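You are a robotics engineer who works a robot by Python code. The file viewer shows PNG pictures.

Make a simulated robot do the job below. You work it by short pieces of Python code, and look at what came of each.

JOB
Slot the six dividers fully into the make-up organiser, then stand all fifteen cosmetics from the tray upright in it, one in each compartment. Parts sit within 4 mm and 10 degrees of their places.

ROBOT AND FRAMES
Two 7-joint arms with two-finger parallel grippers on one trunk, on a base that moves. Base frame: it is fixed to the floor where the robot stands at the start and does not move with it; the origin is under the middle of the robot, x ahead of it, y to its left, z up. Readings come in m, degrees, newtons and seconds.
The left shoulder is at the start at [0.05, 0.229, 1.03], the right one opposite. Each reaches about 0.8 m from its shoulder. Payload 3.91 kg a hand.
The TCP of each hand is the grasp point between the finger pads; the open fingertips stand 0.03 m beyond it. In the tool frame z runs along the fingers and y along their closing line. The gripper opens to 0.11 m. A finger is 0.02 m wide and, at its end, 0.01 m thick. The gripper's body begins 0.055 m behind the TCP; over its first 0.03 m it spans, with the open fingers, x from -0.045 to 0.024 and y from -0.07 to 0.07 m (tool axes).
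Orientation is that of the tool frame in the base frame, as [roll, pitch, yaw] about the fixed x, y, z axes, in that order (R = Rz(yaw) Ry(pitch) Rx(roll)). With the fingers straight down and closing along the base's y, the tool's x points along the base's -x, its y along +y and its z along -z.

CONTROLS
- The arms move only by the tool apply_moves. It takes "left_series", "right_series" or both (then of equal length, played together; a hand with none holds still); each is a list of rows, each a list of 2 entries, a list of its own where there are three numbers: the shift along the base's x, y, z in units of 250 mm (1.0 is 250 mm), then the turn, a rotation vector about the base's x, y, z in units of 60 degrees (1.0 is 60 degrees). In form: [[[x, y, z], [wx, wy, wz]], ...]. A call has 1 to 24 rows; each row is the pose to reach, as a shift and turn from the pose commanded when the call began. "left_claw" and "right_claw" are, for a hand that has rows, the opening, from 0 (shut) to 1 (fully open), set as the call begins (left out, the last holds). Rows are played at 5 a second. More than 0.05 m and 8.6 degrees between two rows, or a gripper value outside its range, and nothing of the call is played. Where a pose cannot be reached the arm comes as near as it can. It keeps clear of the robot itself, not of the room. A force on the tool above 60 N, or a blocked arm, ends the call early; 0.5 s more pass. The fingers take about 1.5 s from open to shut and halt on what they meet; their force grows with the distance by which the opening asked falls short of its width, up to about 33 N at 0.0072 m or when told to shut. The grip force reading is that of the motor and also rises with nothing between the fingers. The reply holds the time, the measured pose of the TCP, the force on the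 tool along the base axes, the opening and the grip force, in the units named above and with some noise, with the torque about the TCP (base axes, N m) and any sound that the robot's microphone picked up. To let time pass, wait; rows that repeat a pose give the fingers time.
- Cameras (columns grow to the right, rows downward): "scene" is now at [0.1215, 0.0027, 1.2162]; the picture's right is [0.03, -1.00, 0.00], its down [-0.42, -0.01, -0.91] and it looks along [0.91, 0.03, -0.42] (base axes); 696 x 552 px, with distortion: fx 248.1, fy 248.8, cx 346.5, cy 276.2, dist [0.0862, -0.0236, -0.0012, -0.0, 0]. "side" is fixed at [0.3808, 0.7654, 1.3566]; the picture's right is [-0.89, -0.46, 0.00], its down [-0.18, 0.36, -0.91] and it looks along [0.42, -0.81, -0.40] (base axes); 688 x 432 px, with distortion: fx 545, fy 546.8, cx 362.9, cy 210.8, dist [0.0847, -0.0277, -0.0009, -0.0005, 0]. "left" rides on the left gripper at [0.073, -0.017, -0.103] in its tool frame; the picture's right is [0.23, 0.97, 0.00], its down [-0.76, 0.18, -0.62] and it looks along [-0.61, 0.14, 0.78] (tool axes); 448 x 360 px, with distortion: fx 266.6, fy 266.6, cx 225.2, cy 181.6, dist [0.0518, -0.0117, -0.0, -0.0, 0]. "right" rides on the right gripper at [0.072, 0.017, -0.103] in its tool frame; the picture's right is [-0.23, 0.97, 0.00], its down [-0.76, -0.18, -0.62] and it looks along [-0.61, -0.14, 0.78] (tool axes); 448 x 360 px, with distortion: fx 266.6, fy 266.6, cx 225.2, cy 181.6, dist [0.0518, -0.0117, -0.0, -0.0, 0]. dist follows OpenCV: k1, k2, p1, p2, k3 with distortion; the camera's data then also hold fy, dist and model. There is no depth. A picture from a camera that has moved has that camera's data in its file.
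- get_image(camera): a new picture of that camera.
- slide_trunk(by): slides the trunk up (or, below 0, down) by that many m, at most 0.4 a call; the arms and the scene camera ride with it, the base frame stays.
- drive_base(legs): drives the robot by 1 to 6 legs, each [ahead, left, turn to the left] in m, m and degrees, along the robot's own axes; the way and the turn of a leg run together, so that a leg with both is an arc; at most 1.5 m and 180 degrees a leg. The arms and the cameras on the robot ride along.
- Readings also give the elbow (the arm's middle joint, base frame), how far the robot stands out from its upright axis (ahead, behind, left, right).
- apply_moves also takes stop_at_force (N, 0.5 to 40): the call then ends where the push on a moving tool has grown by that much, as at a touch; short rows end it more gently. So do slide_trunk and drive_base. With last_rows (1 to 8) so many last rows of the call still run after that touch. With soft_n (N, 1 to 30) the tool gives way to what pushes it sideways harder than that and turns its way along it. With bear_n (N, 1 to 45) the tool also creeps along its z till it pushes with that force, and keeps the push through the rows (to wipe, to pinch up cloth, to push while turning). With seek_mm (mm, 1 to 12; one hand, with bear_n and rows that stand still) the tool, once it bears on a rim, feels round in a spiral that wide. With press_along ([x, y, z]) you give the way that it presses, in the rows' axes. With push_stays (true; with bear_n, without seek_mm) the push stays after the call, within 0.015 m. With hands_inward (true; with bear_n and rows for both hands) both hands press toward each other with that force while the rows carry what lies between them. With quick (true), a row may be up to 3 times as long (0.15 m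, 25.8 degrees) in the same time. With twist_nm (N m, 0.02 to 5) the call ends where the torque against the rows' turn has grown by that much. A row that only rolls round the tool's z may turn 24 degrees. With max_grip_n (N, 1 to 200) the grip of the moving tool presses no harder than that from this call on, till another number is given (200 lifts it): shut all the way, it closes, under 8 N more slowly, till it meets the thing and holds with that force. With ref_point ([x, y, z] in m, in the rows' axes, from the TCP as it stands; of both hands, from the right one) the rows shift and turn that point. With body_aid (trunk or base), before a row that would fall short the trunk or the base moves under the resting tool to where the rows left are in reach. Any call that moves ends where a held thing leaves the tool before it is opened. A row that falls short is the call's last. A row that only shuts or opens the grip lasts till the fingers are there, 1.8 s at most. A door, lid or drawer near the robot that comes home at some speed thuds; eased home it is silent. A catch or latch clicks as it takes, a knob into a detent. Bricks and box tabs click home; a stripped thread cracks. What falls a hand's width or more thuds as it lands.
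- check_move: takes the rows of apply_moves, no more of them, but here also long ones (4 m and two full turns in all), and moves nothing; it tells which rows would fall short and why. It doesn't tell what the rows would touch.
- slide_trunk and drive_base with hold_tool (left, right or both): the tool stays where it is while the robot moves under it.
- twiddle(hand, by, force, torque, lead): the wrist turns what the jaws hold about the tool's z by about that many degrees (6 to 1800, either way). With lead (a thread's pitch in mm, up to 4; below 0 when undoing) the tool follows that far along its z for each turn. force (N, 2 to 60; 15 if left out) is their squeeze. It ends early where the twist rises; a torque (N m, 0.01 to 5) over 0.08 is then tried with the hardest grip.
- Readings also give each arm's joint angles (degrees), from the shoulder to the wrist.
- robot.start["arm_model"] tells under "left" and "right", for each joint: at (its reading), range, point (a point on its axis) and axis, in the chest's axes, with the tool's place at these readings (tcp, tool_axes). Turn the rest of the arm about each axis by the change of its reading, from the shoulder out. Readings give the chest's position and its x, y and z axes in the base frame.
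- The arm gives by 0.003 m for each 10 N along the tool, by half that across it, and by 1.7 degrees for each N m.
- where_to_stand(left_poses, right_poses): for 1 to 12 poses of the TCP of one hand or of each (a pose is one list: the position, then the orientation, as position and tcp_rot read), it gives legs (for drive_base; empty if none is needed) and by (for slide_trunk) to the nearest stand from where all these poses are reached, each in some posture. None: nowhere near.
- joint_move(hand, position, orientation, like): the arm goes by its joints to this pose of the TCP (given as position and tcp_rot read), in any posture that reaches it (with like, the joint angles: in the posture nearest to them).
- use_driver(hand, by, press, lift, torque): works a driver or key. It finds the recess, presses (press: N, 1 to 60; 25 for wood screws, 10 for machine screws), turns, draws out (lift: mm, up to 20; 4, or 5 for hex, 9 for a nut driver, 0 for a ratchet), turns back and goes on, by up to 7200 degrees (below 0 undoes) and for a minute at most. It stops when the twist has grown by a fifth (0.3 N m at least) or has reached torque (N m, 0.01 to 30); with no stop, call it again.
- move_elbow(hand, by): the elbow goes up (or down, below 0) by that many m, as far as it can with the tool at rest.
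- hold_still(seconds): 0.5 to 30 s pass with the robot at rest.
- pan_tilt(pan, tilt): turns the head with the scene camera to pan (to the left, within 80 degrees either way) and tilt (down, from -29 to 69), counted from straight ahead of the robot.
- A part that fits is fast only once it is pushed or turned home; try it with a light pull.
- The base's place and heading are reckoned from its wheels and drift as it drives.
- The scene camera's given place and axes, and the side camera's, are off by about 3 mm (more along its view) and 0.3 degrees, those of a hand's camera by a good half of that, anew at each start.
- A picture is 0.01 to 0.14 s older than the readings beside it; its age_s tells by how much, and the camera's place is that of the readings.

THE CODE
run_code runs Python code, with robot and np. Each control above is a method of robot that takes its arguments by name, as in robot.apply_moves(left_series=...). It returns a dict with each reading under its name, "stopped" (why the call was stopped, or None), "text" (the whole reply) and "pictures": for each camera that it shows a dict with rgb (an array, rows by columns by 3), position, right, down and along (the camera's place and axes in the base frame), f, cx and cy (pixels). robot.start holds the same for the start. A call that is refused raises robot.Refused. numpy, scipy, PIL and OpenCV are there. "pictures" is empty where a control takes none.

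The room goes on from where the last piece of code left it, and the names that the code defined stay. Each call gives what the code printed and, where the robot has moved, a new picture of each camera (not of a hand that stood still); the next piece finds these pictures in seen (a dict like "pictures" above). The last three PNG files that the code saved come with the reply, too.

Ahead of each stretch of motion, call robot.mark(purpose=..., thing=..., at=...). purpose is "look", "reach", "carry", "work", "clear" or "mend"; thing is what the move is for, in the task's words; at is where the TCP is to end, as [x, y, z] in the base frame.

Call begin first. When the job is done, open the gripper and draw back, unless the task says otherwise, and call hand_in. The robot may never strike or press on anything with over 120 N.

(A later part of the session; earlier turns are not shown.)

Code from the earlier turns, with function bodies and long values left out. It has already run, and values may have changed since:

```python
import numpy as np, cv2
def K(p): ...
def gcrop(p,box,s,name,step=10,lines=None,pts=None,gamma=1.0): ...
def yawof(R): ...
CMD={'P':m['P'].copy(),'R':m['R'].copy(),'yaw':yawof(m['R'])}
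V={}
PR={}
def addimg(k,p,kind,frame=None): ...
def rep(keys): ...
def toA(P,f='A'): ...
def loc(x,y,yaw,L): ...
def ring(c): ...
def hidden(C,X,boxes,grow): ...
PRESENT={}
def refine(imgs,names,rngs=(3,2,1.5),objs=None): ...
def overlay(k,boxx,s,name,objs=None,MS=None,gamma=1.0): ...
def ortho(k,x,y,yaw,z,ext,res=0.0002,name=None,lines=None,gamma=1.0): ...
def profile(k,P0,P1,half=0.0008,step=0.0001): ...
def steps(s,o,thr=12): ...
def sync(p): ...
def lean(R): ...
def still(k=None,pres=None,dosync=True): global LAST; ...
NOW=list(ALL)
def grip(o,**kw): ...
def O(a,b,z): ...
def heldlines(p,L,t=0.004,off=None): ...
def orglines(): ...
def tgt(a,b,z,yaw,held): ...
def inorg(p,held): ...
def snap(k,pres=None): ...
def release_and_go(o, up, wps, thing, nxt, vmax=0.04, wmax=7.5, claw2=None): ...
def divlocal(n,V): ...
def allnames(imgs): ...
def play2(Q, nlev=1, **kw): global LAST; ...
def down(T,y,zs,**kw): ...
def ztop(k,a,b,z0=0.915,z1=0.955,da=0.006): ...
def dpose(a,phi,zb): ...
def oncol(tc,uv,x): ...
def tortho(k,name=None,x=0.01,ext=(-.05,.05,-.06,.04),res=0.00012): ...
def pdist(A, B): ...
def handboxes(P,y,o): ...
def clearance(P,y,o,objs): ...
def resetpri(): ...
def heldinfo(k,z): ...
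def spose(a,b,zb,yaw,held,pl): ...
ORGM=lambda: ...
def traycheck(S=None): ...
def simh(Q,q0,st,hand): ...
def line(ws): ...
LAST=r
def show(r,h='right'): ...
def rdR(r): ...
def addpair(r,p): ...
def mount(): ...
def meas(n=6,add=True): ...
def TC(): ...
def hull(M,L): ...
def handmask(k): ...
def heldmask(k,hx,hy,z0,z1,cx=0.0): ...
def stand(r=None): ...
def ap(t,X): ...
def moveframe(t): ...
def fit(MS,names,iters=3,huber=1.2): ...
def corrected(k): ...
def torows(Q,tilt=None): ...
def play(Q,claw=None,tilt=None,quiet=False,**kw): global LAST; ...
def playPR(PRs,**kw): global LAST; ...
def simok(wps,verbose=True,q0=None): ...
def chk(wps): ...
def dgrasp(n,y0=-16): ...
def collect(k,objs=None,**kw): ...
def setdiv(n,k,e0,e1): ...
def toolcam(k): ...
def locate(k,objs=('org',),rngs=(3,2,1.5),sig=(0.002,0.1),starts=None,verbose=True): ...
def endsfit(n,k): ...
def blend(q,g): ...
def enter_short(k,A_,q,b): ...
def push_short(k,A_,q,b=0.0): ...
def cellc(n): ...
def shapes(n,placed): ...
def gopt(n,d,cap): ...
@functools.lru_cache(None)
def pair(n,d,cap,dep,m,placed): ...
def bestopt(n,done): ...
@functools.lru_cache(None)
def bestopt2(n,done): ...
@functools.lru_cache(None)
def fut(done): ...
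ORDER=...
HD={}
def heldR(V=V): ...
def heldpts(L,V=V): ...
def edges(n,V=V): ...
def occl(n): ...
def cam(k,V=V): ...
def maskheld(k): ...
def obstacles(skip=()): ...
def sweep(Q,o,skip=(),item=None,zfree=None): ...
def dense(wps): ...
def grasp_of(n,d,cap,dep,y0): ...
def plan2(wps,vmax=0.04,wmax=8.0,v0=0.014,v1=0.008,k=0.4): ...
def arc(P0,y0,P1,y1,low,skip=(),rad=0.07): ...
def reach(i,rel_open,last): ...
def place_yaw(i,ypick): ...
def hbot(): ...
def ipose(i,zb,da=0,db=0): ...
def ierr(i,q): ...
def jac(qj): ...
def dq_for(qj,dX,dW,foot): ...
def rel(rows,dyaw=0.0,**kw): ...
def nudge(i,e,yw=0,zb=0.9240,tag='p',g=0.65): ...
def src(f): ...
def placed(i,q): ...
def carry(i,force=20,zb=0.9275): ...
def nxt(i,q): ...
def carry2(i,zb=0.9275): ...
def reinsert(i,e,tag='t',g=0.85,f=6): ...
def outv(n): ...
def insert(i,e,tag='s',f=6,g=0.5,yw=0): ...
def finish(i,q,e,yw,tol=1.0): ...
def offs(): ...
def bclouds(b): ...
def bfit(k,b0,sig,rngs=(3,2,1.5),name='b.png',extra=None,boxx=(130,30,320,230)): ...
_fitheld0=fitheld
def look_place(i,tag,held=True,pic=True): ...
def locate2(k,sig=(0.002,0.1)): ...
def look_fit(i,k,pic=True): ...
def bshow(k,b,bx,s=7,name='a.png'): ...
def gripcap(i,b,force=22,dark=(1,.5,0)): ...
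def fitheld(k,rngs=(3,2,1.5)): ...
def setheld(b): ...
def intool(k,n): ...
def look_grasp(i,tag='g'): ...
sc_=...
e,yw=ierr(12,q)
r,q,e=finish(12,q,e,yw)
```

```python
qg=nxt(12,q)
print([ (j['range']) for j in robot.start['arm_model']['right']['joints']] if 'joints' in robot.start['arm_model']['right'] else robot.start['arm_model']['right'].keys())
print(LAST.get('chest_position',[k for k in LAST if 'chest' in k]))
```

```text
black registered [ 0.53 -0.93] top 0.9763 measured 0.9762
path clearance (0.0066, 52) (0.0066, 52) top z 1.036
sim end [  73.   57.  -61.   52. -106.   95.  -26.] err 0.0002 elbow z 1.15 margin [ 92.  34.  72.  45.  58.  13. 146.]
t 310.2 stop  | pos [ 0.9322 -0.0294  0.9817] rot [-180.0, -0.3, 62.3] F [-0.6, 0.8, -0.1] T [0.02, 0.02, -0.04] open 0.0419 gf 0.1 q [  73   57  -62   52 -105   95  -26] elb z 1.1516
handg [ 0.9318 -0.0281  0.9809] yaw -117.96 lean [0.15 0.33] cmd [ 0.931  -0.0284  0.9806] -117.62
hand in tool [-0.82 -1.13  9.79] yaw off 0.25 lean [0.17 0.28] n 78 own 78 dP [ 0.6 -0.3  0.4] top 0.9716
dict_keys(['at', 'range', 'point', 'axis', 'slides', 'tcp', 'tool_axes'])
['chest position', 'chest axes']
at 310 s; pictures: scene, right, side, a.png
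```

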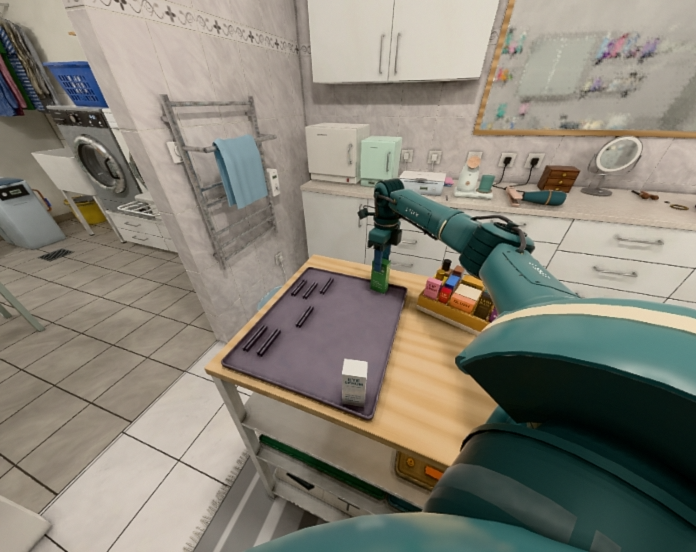

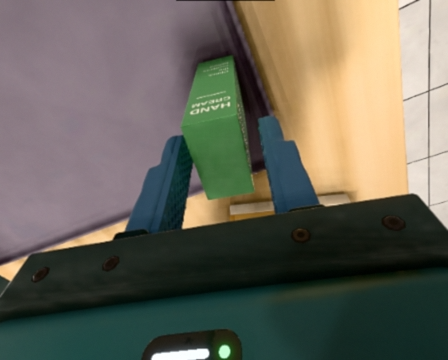

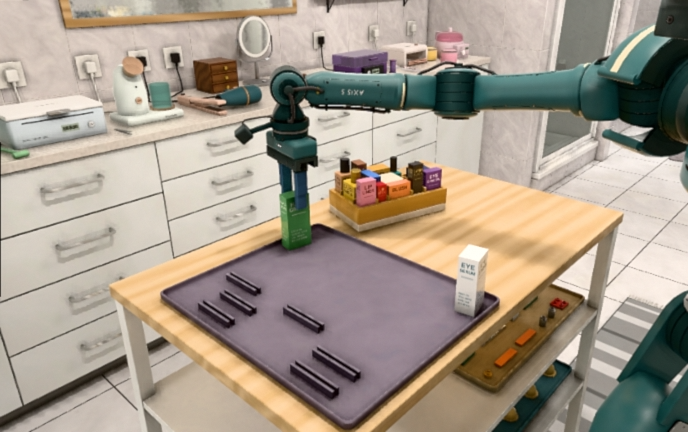

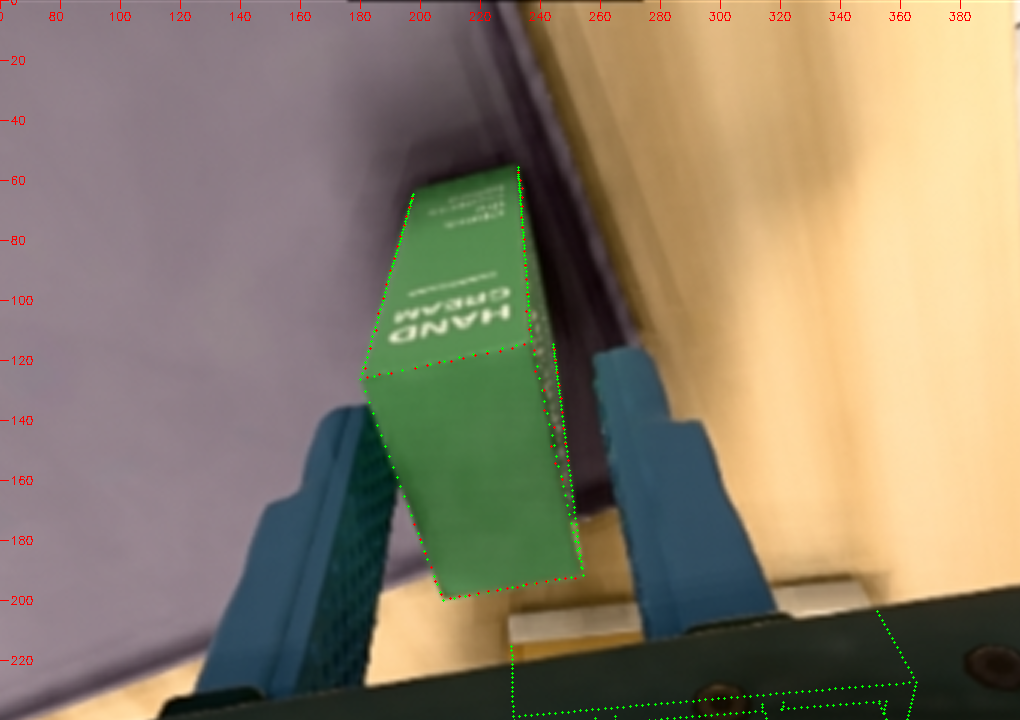

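```python
exec(src(carry).replace('def carry(','def gripbox(').replace("NOW.remove(n);return carry2(i,zb)","NOW.remove(n);k=n+'h';snap(k);MH=_fitheld0(k);overlay(k+'#',(150,40,290,215),4,'b.png',MS=MH)") if 'NOSRC' not in src(carry) else sc_.replace('def carry(','def gripbox(').replace("NOW.remove(n);return carry2(i,zb)","NOW.remove(n);k=n+'h';snap(k);MH=_fitheld0(k);overlay(k+'#',(150,40,290,215),4,'b.png',MS=MH)"))
gripbox(13)
def trycarry(i,py,zb=0.9275):
    n,d,cap,dep,y0=ORDER[i];w=gopt(n,d,cap)[0];P=CMD['P'].copy();y=CMD['yaw'];HD['py']=py;T,R=ipose(i,zb);low=hbot()[2]
    y1=py+(yawof(R)-py+180)%360-180;wp=arc(P,y,T,y1,low);print(py,'clear',sweep(dense(wp),w,item=(HD['dx'],HD['dy'],low)),[round(x[0][2],3) for x in wp]);simok(wp);return wp
for py in(V['org.yaw']-90,V['org.yaw']-270): trycarry(13,py)
print(robot.start['arm_model']['right']['range'],LAST['chest position'])
```

```text
t 311.1 stop  | pos [ 0.9308 -0.0289  0.9815] rot [-180.0, -0.3, 62.2] F [-0.1, 0.1, 0.2] T [-0.02, 0.01, 0.0] open 0.027 gf 17.9 q [  73   58  -62   53 -105   95  -26] elb z 1.1521
handh [ 0.93   -0.0291  0.9816] yaw -117.94 lean [0.14 0.27] cmd [ 0.9312 -0.0279  0.9814] -117.89
held n 58 score 51 xyz [-0.91  0.69  9.98] pitch,yaw [0.09 0.01] prior [-0.82  0.37  9.79] -0.08 edges [ 0 11  0 12  3  0  0 14  5  0  1 12]
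-32.930194169320885 clear (0.0041, 67) [np.float64(1.016), np.float64(1.118), np.float64(1.118), np.float64(1.104), np.float64(1.044)]
sim end [  78.  108.  -75.   88.  -87.   93. -122.] err 0.0001 elbow z 1.16 margin [83. 39. 72. 50. 57.  2. 50.]
-212.93019416932088 clear (0.0045, 75) [np.float64(1.016), np.float64(1.118), np.float64(1.118), np.float64(1.104), np.float64(1.044)]
sim end [ 74. 108. -73.  87. -85.  92.  58.] err 0.0001 elbow z 1.16 margin [ 84.  39.  74.  50.  57.   1. 114.]
[[-66.0, 170.0], [-23.0, 147.0], [-147.0, 147.0], [2.0, 144.0], [-164.0, 164.0], [-115.0, 115.0], [-172.0, 172.0]] [0.1797, -0.0099, 1.1945]
at 311 s; pictures: scene, right, side, b.png
```

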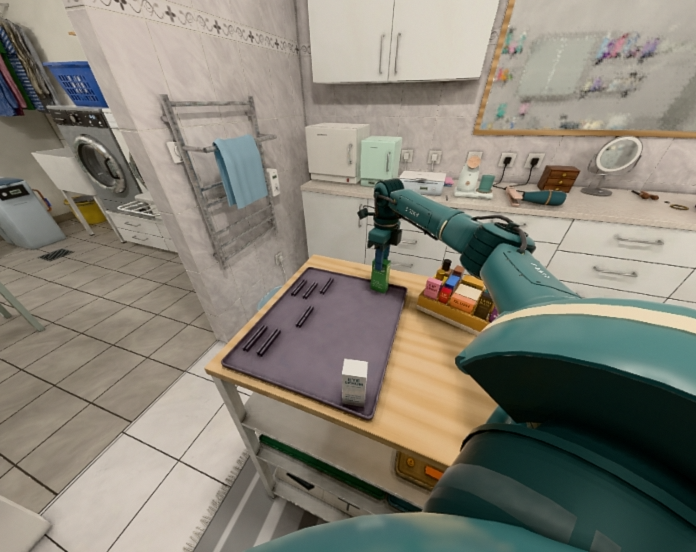

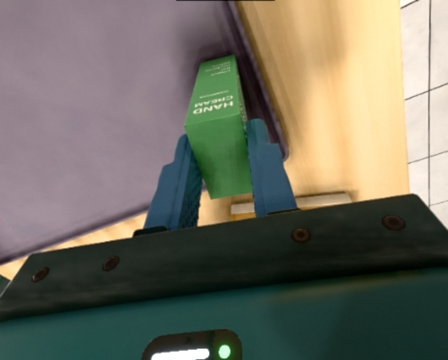

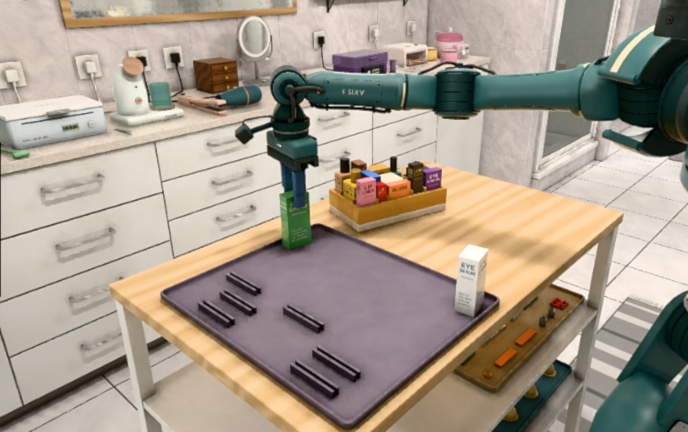

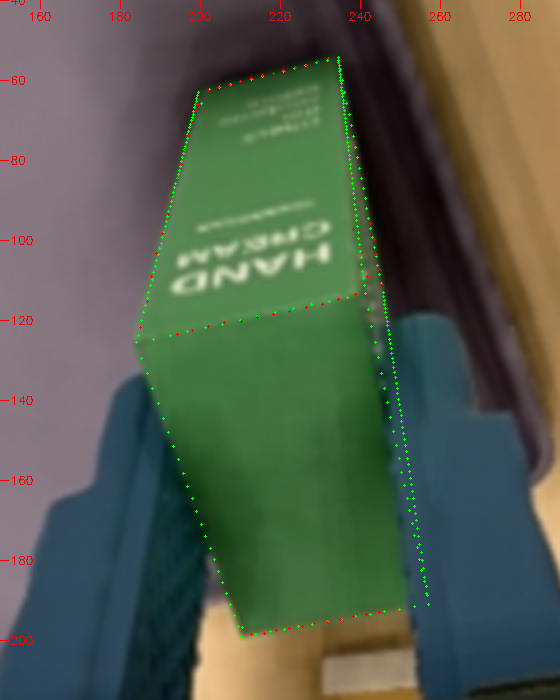

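```python
for a,s in zip(('x','y','z','p','yaw'),(.0003,.0002,.0003,.08,.1)): PR['held.'+a]=(V['held.'+a],s)
PR['held.y']=(0.0005,.0002)
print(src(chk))
wp=trycarry(13,V['org.yaw']-90)
print(chk(wp))
```

```text
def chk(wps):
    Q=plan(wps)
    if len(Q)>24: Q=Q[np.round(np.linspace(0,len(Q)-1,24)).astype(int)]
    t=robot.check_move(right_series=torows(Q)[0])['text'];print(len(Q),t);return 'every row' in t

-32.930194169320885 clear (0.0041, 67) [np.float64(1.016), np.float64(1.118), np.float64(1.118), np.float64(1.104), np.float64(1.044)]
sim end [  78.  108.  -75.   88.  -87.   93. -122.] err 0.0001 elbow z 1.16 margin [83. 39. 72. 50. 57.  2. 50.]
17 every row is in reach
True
at 311 s; pictures: scene, side
```

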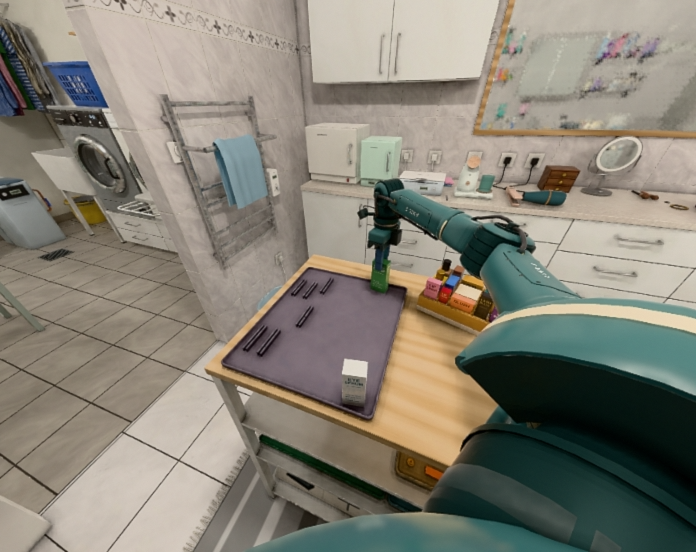

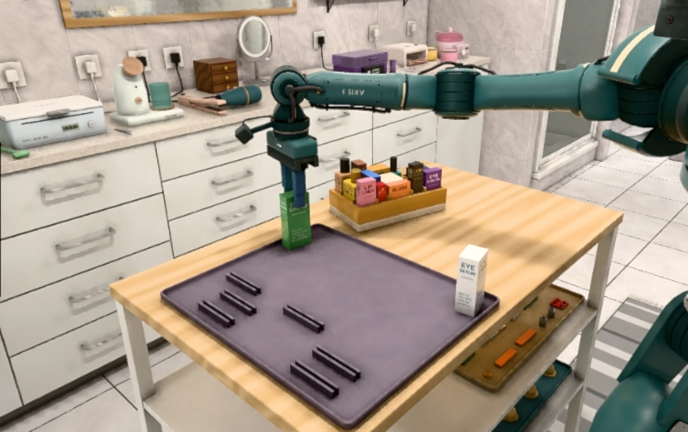

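```python
FF=np.array([0.0002,0.0])
q,e,yw=carry2(13,zb=0.9285)
```

```text
carry clearance (0.0041, 67) top z 1.118 turn 85
sim end [  78.  108.  -75.   88.  -87.   93. -122.] err 0.0001 elbow z 1.16 margin [83. 39. 72. 50. 57.  2. 50.]
t 315.1 stop  | pos [ 0.8122 -0.2963  1.0449] rot [179.8, -0.1, 147.3] F [0.9, -0.4, -1.2] T [-0.03, 0.01, 0.02] open 0.0271 gf 18.1 q [  76  108  -73   88  -86   94 -122] elb z 1.2097
held n 41 score 32 xyz [-0.77  0.49  9.89] pitch,yaw [ 0.05 -0.04] prior [-0.91  0.5   9.98] 0.09 edges [ 0 11  0 13  4  0  0  9  4  0  0  0]
  hando n 400 (org 13) score 344 dP [-1.3  0.5 -1.6] dR [-0.08  0.02  0.  ]
  foot off a -1.07 b 1.62  z 0.9264  yaw 0.19  top leans a -0.01 b -0.19 deg
at 315 s; pictures: scene, right, side, a.png, b.png
```

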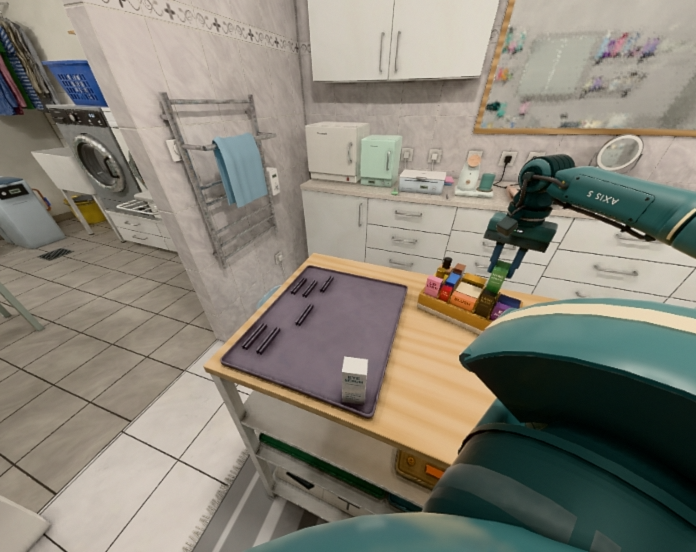

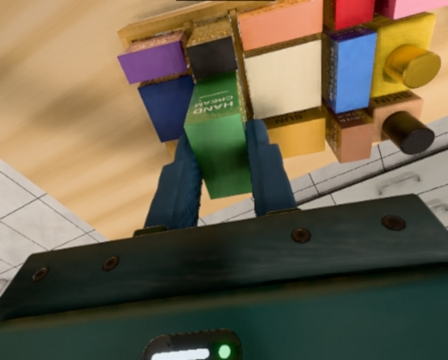

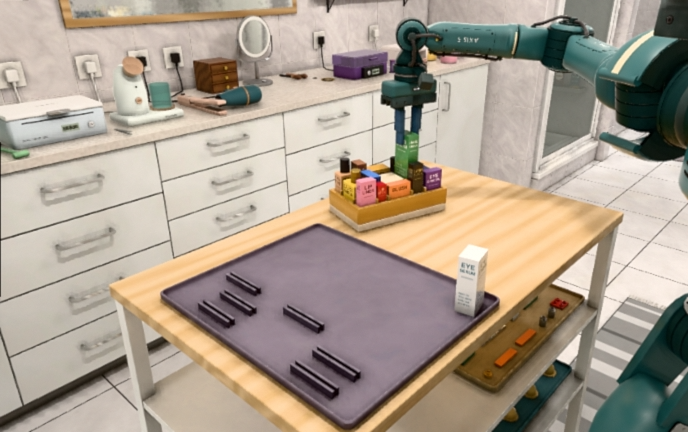

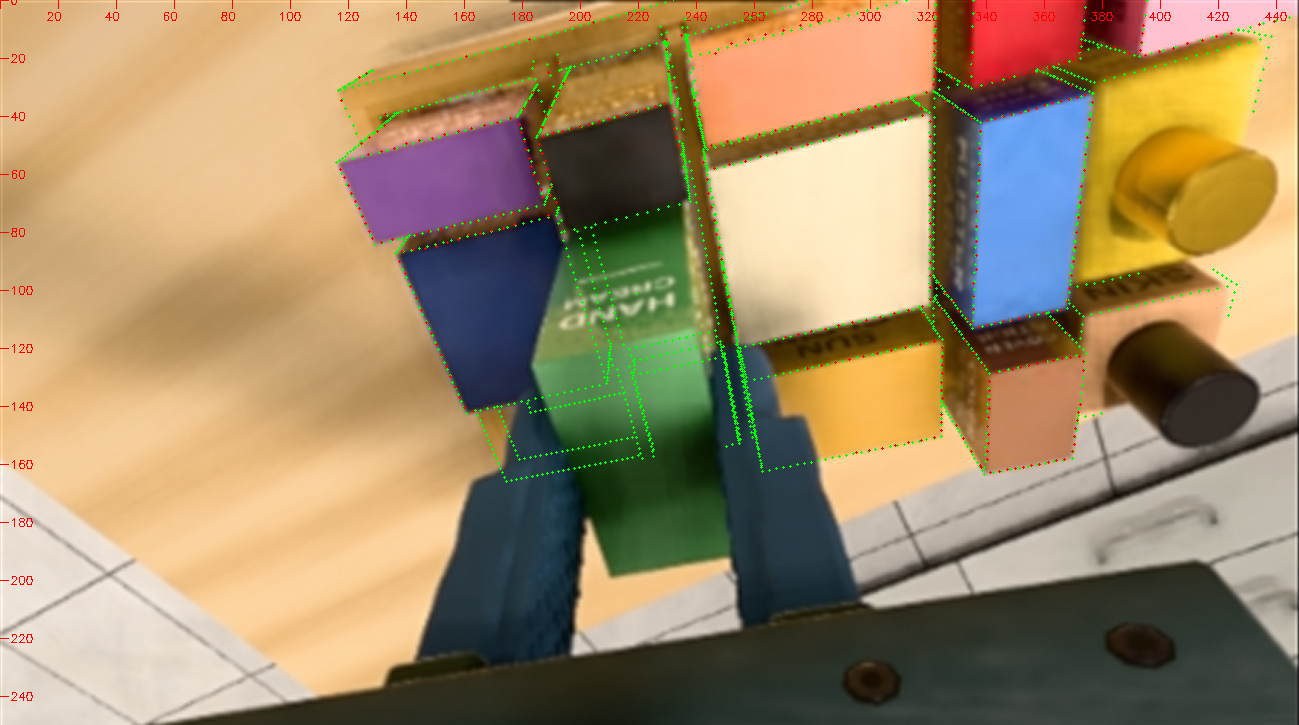

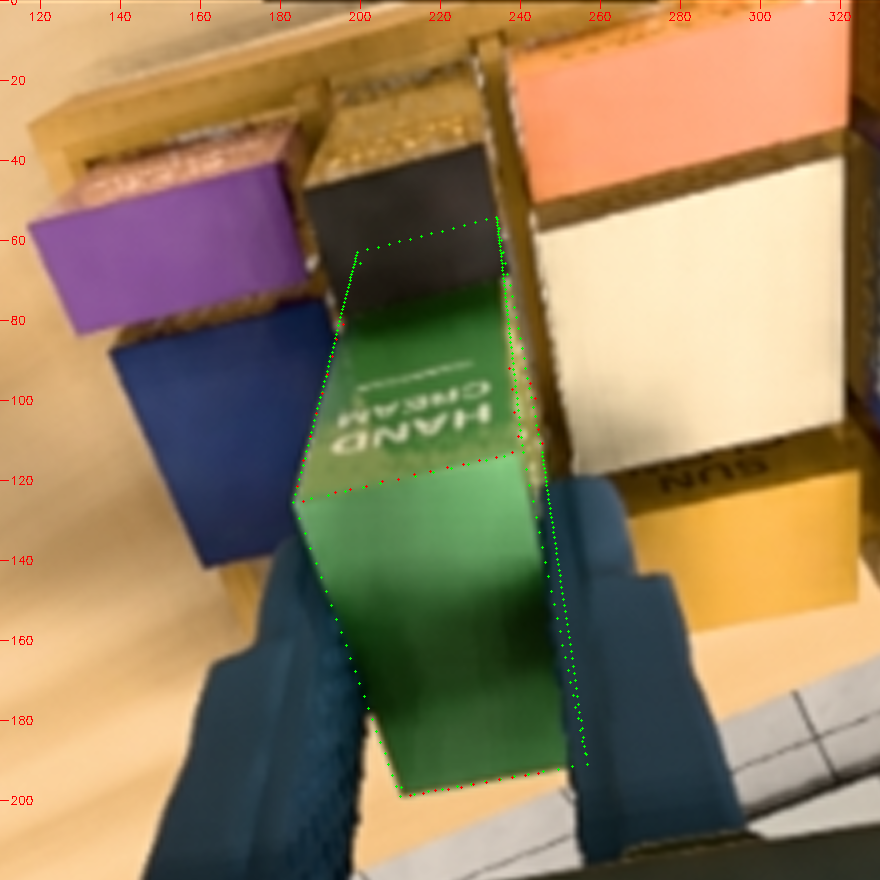

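```python
r,q,e=finish(13,q,e,yw,tol=0.9)
```

```text
t 315.8 stop  | pos [ 0.8157 -0.2952  1.0443] rot [179.8, -0.1, 147.3] F [0.1, -0.1, -0.7] T [0.02, 0.02, -0.03] open 0.0271 gf 17.9 q [  76  108  -73   87  -86   94 -123] elb z 1.2129
  handp n 404 (org 15) score 352 dP [-0.4 -1.1 -2.3] dR [-0.07  0.04 -0.  ]
  foot off a -0.03 b 0.05  z 0.9260  yaw 0.20  top leans a -0.10 b -0.18 deg
t 318.8 stop stopped in row 12 (right hand): the force on the tool change | pos [ 0.8148 -0.2971  0.9958] rot [179.8, -0.1, 147.3] F [0.4, 0.6, 0.4] T [0.02, 0.04, -0.01] open 0.0271 gf 17.8 q [  74  108  -80   88  -84   84 -123] elb z 1.2128
held n 46 score 31 xyz [-0.4   0.82  9.51] pitch,yaw [ 0.23 -0.01] prior [-0.91  0.5   9.98] 0.09 edges [ 0 11  0 14  1  0  0  3  5  0  0 12]
  hands n 382 (org 21) score 342 dP [-0.7  0.  -1.8] dR [ 0.06  0.05 -0.01]
  foot off a -0.34 b 0.50  z 0.8779  yaw 0.20  top leans a -0.21 b -0.32 deg
at 319 s; pictures: scene, right, side
```

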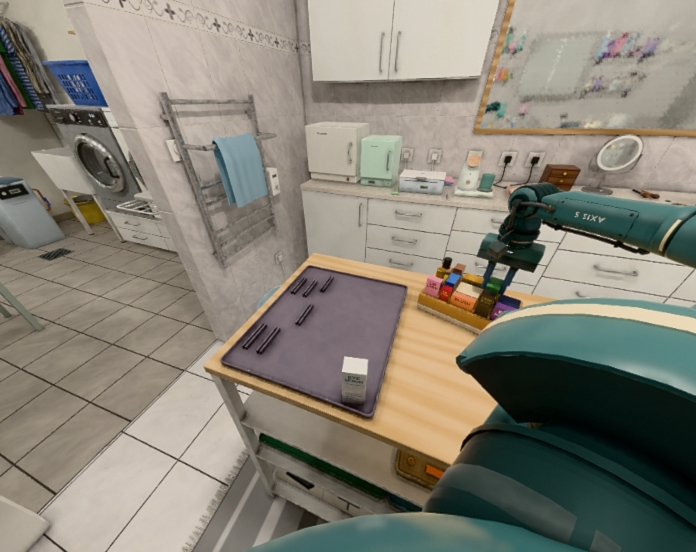

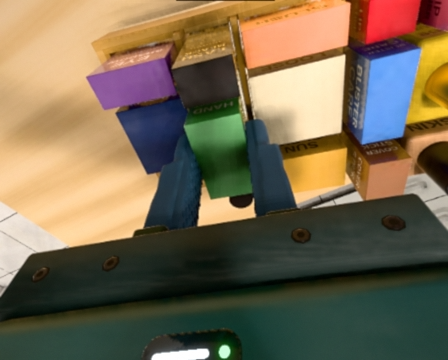

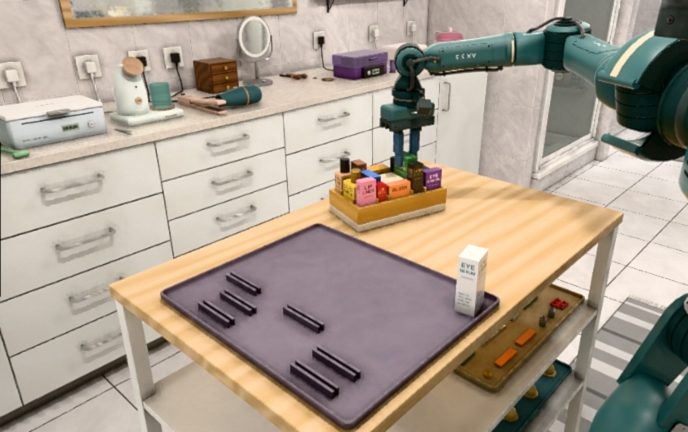

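```python
qg=nxt(13,q)
```

```text
hand registered [-0.72 -0.1 ] top 0.9841 measured 0.9840
path clearance (0.0066, 73) (0.0066, 73) top z 1.043
sim end [ 68.  69. -73. 138. -98.  93.  25.] err 0.0000 elbow z 1.15 margin [94. 37. 70.  6. 66. 16. 49.]
t 323.2 stop  | pos [0.5694 0.0333 0.9726] rot [-180.0, 0.3, 86.7] F [0.4, 0.0, 0.6] T [0.01, 0.0, -0.01] open 0.0461 gf 0.1 q [ 68  69 -72 137 -97  94  25] elb z 1.1443
serumg [0.5696 0.0344 0.9727] yaw -93.36 lean [ 0.15 -0.4 ] cmd [0.5684 0.0314 0.9707] -93.28
serum in tool [-3.76 -0.3  10.97] yaw off -0.85 lean [ 0.15 -0.51] n 58 own 58 dP [-0.2  0.5 -0.1] top 0.9617
at 323 s; pictures: scene, right, side, a.png
```

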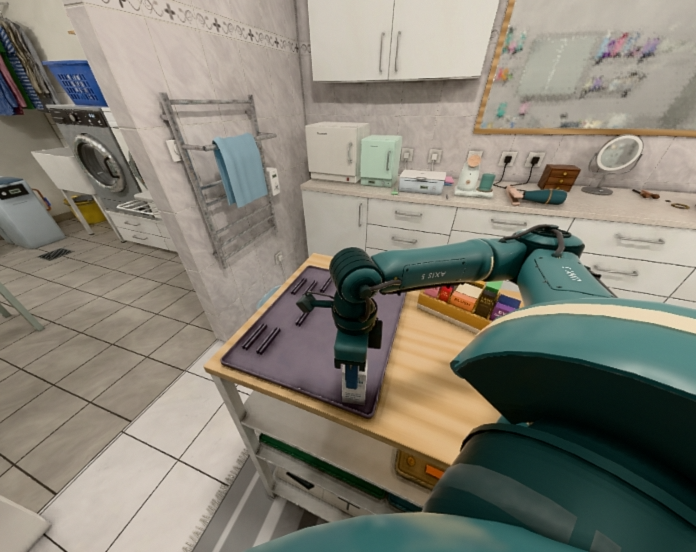

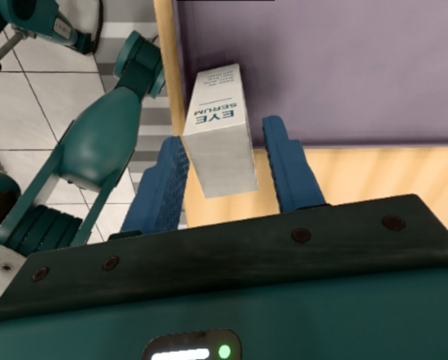

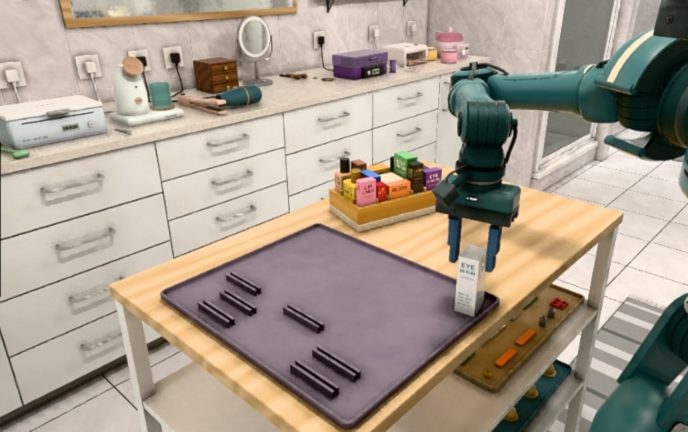

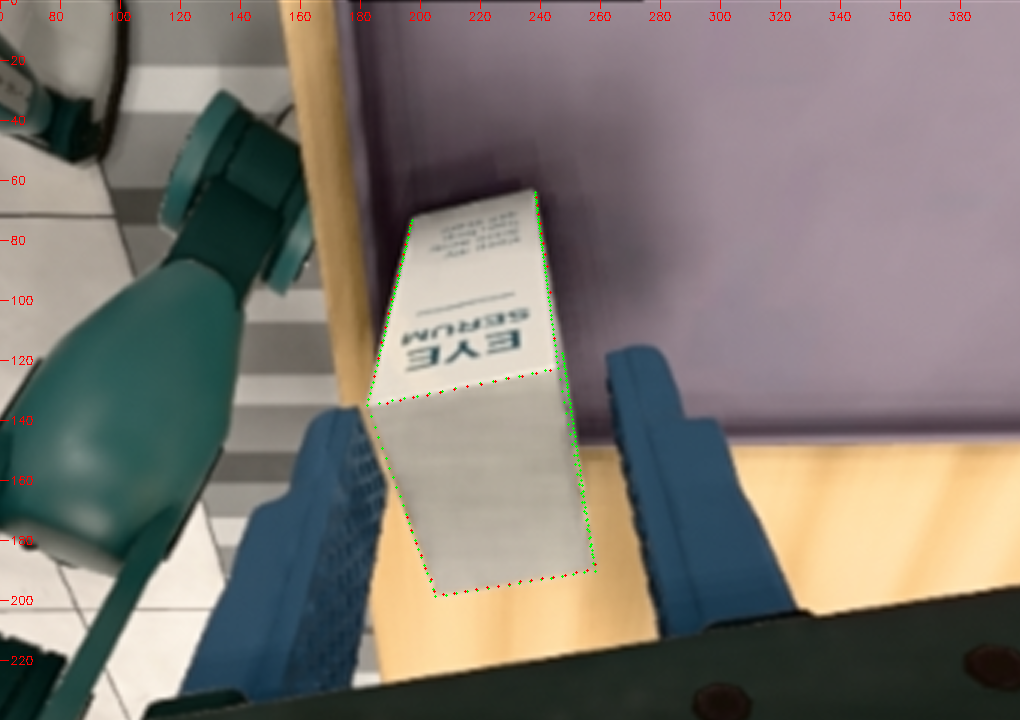

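```python
gripbox(14)
for a,s in zip(('x','y','z','p','yaw'),(.0003,.0002,.0003,.1,.1)): PR['held.'+a]=(V['held.'+a],s)
PR['held.y']=(0.0005,.0002)
wp=trycarry(14,V['org.yaw']-180)
assert chk(wp)
FF=np.array([0.0002,0.0])+0.0004*outv('serum')
q,e,yw=carry2(14,zb=0.928)
```

```text
t 324.2 stop  | pos [0.5692 0.0333 0.9727] rot [-180.0, 0.3, 86.8] F [0.5, 0.1, -1.2] T [0.02, -0.01, 0.02] open 0.031 gf 17.5 q [ 68  69 -72 137 -97  94  25] elb z 1.1443
serumh [0.5694 0.0345 0.9729] yaw -93.35 lean [ 0.16 -0.37] cmd [0.5692 0.0342 0.9726] -93.34
held n 50 score 47 xyz [-3.89  0.47 11.09] pitch,yaw [0.89 0.06] prior [-3.76  0.37 10.97] 0.71 edges [ 0 12  2 10  0  0  0 12  0  0  1 13]
-122.93019416932088 clear (0.0027, 104) [np.float64(1.008), np.float64(1.117), np.float64(1.117), np.float64(1.103), np.float64(1.035)]
sim end [ 78. 107. -76.  76. -87.  93. -44.] err 0.0001 elbow z 1.15 margin [ 85.  38.  71.   6.  71.   5. 128.]
17 every row is in reach
carry clearance (0.0029, 104) top z 1.117 turn -30
sim end [ 78. 107. -76.  76. -87.  93. -44.] err 0.0001 elbow z 1.15 margin [ 85.  38.  71.   6.  71.   5. 128.]
t 328.6 stop  | pos [ 0.8325 -0.3571  1.0366] rot [180.0, 0.5, 57.5] F [0.0, -0.2, -1.6] T [0.04, -0.02, 0.02] open 0.0309 gf 17.1 q [ 60 109 -66  75 -80  88 -45] elb z 1.235
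held n 48 score 37 xyz [-3.63  0.58 11.06] pitch,yaw [0.8  0.07] prior [-3.89  0.5  11.09] 0.89 edges [ 0 12  2 10  0  0  0 11  0  0  0 13]
  serumo n 236 (org 25) score 216 dP [ 0.2 -0.5 -1.3] dR [ 0.05  0.02 -0.  ]
  foot off a -2.45 b -1.28  z 0.9277  yaw 0.17  top leans a -0.24 b -0.12 deg
at 329 s; pictures: scene, right, side, a.png, b.png
```

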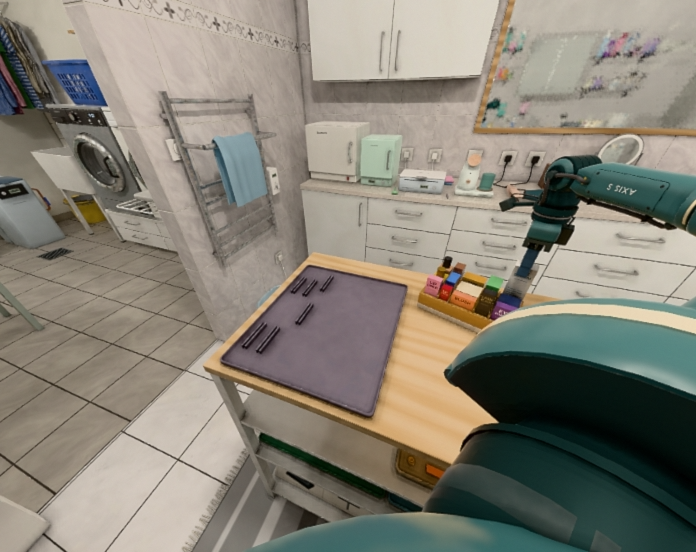

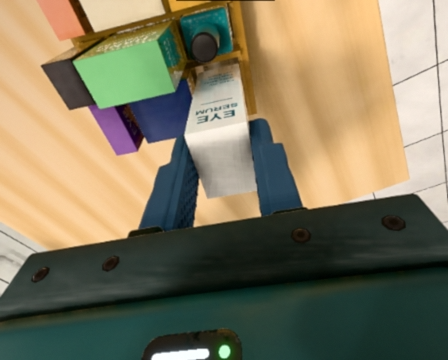

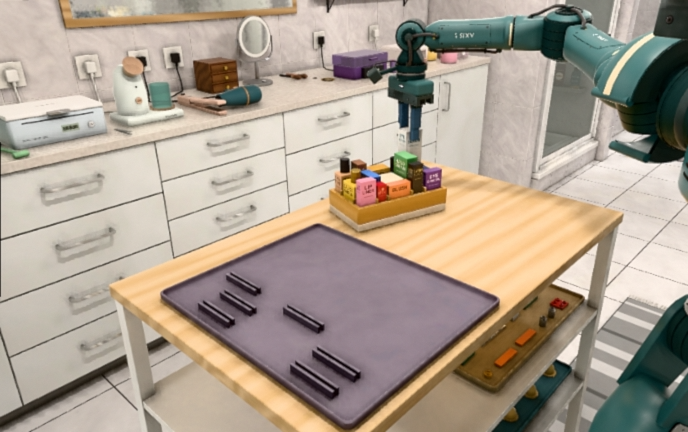

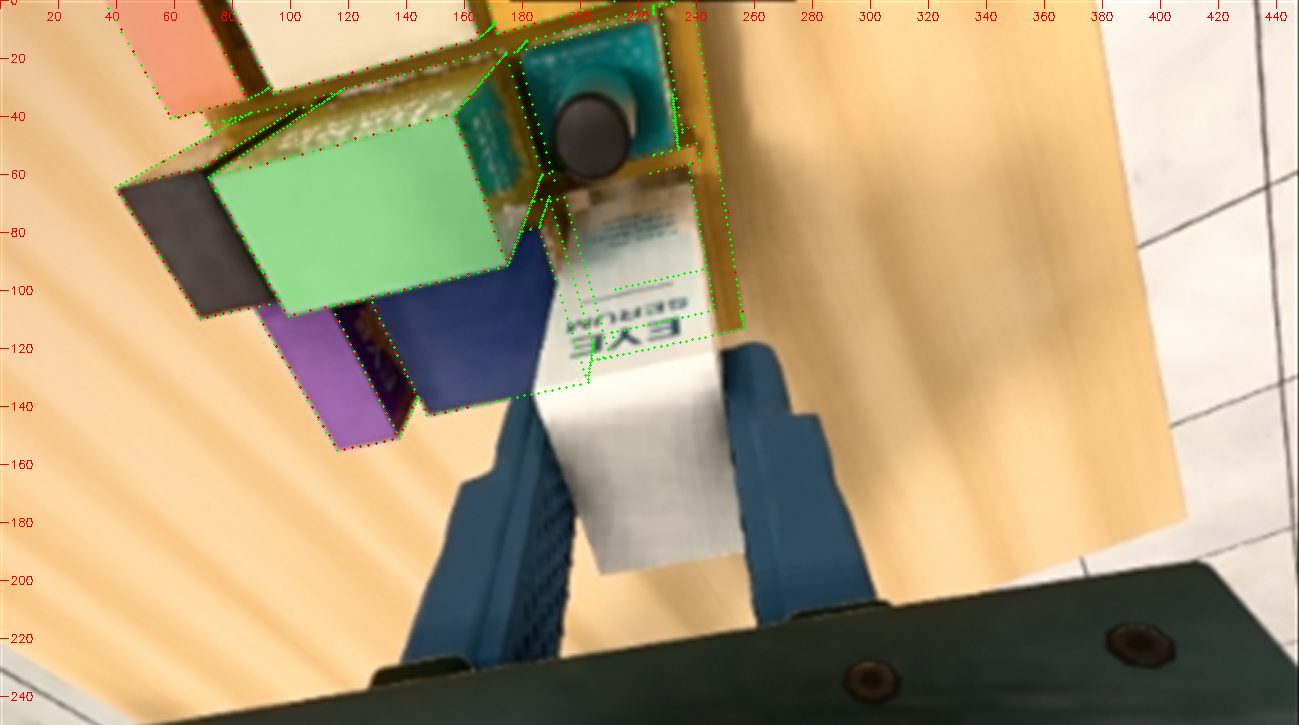

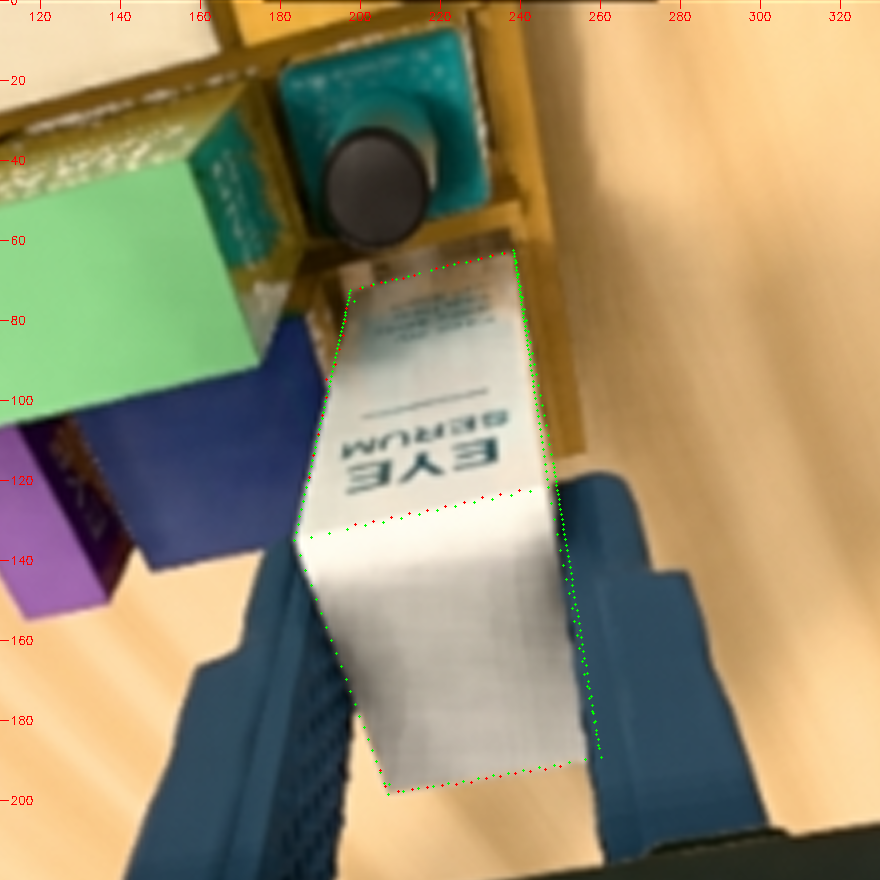

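```python
r,q,e=insert(14,e,g=0.65,yw=yw)
```

```text
t 331.7 stop stopped in row 12 (right hand): the force on the tool change | pos [ 0.8331 -0.3534  0.9857] rot [-180.0, 0.3, 57.2] F [-0.8, 0.0, 0.5] T [0.02, -0.03, 0.01] open 0.0309 gf 17.0 q [ 58 108 -74  76 -78  79 -45] elb z 1.2317
held n 35 score 29 xyz [-3.48  0.51 11.02] pitch,yaw [0.84 0.05] prior [-3.89  0.5  11.09] 0.89 edges [ 0 12  2 10  0  0  0  7  0  0  0  4]
  serums n 251 (org 32) score 223 dP [-0.1  1.2 -2.3] dR [ 0.14  0.04 -0.02]
  foot off a 0.51 b 0.19  z 0.8777  yaw 0.16  top leans a -0.34 b -0.10 deg
at 332 s; pictures: scene, right, side
```

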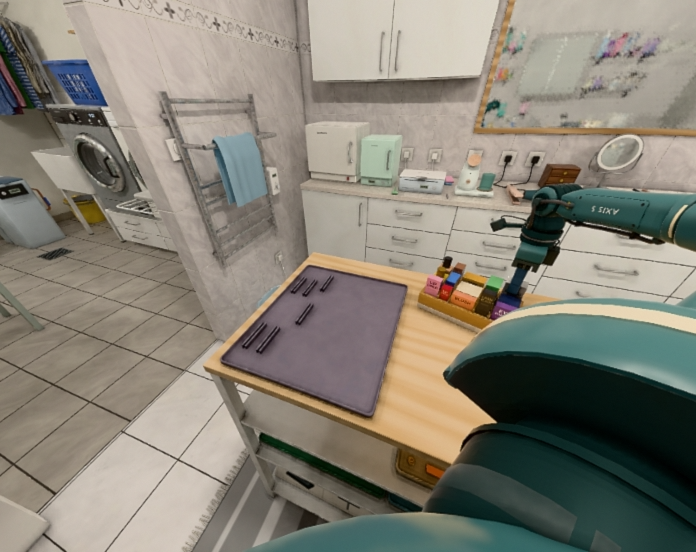

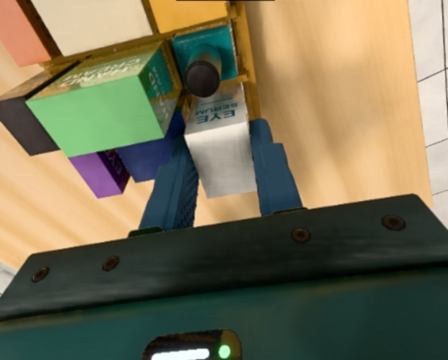

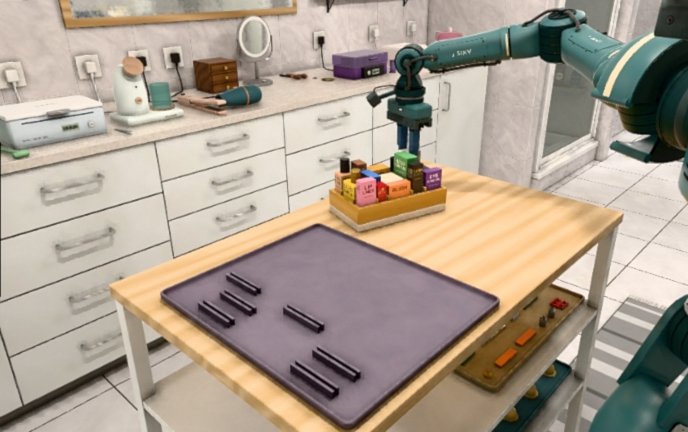

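```python
placed(14,q)
P=CMD['P'].copy();y=CMD['yaw'];T=O(0.045,0.11,1.11)
wp=[(P+[0,0,0.045],y),(np.r_[(P+(T-P)*.25)[:2],1.075],y),(T,y)]
D=dense(wp);print(sweep(D,0.037),sweep(D[D[:,2]>=wp[0][0][2]],0.11));assert simok(wp)
robot.mark(purpose='clear',thing='eye serum',at=T.tolist())
r=play(np.vstack([np.r_[P,y],plan2(wp[:1],v0=0.01,v1=0.03)]),claw=0.037,quiet=True);assert not r['stopped']
r=play(plan2(wp[1:],v0=0.025),claw=0.11)
p=meas(6);addimg('end',p,'hand');PRESENT['end']=list(NOW);qe,MS=locate2('end')
overlay('end',(150,0,400,220),5,'a.png');gcrop(p,(150,0,400,220),5,'b.png',step=0);offs()
```

```text
serum registered [-0.06  0.02] top 0.9742 measured 0.9739
(0.0018, 2) (1, None)
sim end [ 59.  99. -43. 102. -82. 105.  -7.] err 0.0001 elbow z 1.22 margin [111.  37.  76.  42.  82.  10. 127.]
t 334.8 stop  | pos [ 0.7755 -0.1688  1.1118] rot [179.6, 0.2, 57.2] F [-0.3, 0.4, 0.0] T [0.03, -0.02, 0.01] open 0.1096 gf 0.1 q [ 56 100 -39 102 -81 105  -8] elb z 1.2196
  end n 327 (org 11) score 300 dP [-0.4  0.  -1.2] dR [-0.03  0.07  0.03]
powder [-0.62  0.41] yaw -0.02 | blush [-0.39  0.01] yaw -0.17 | night [-0.16 -0.26] yaw -0.47 | red [-0.07 -0.32] yaw 0.45 | shadow [ 0.17 -0.53] yaw -0.12 | sun [0.12 0.29] yaw -0.06 | brown [-0.01 -0.96] yaw 0.38 | blister [-0.62  0.52] yaw -0.08 | parfum [-1.   -0.76] yaw 0.00 | pink [-1.3   1.13] yaw 0.03 | tint [-0.52  0.9 ] yaw 0.00 | nail [0.7  0.56] yaw 0.00 | black [ 0.32 -1.5 ] yaw 0.10 | hand [-0.52 -0.27] yaw 0.33 | serum [-0.06  0.02] yaw 0.00 |
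at 335 s; pictures: scene, right, side, a.png, b.png
```

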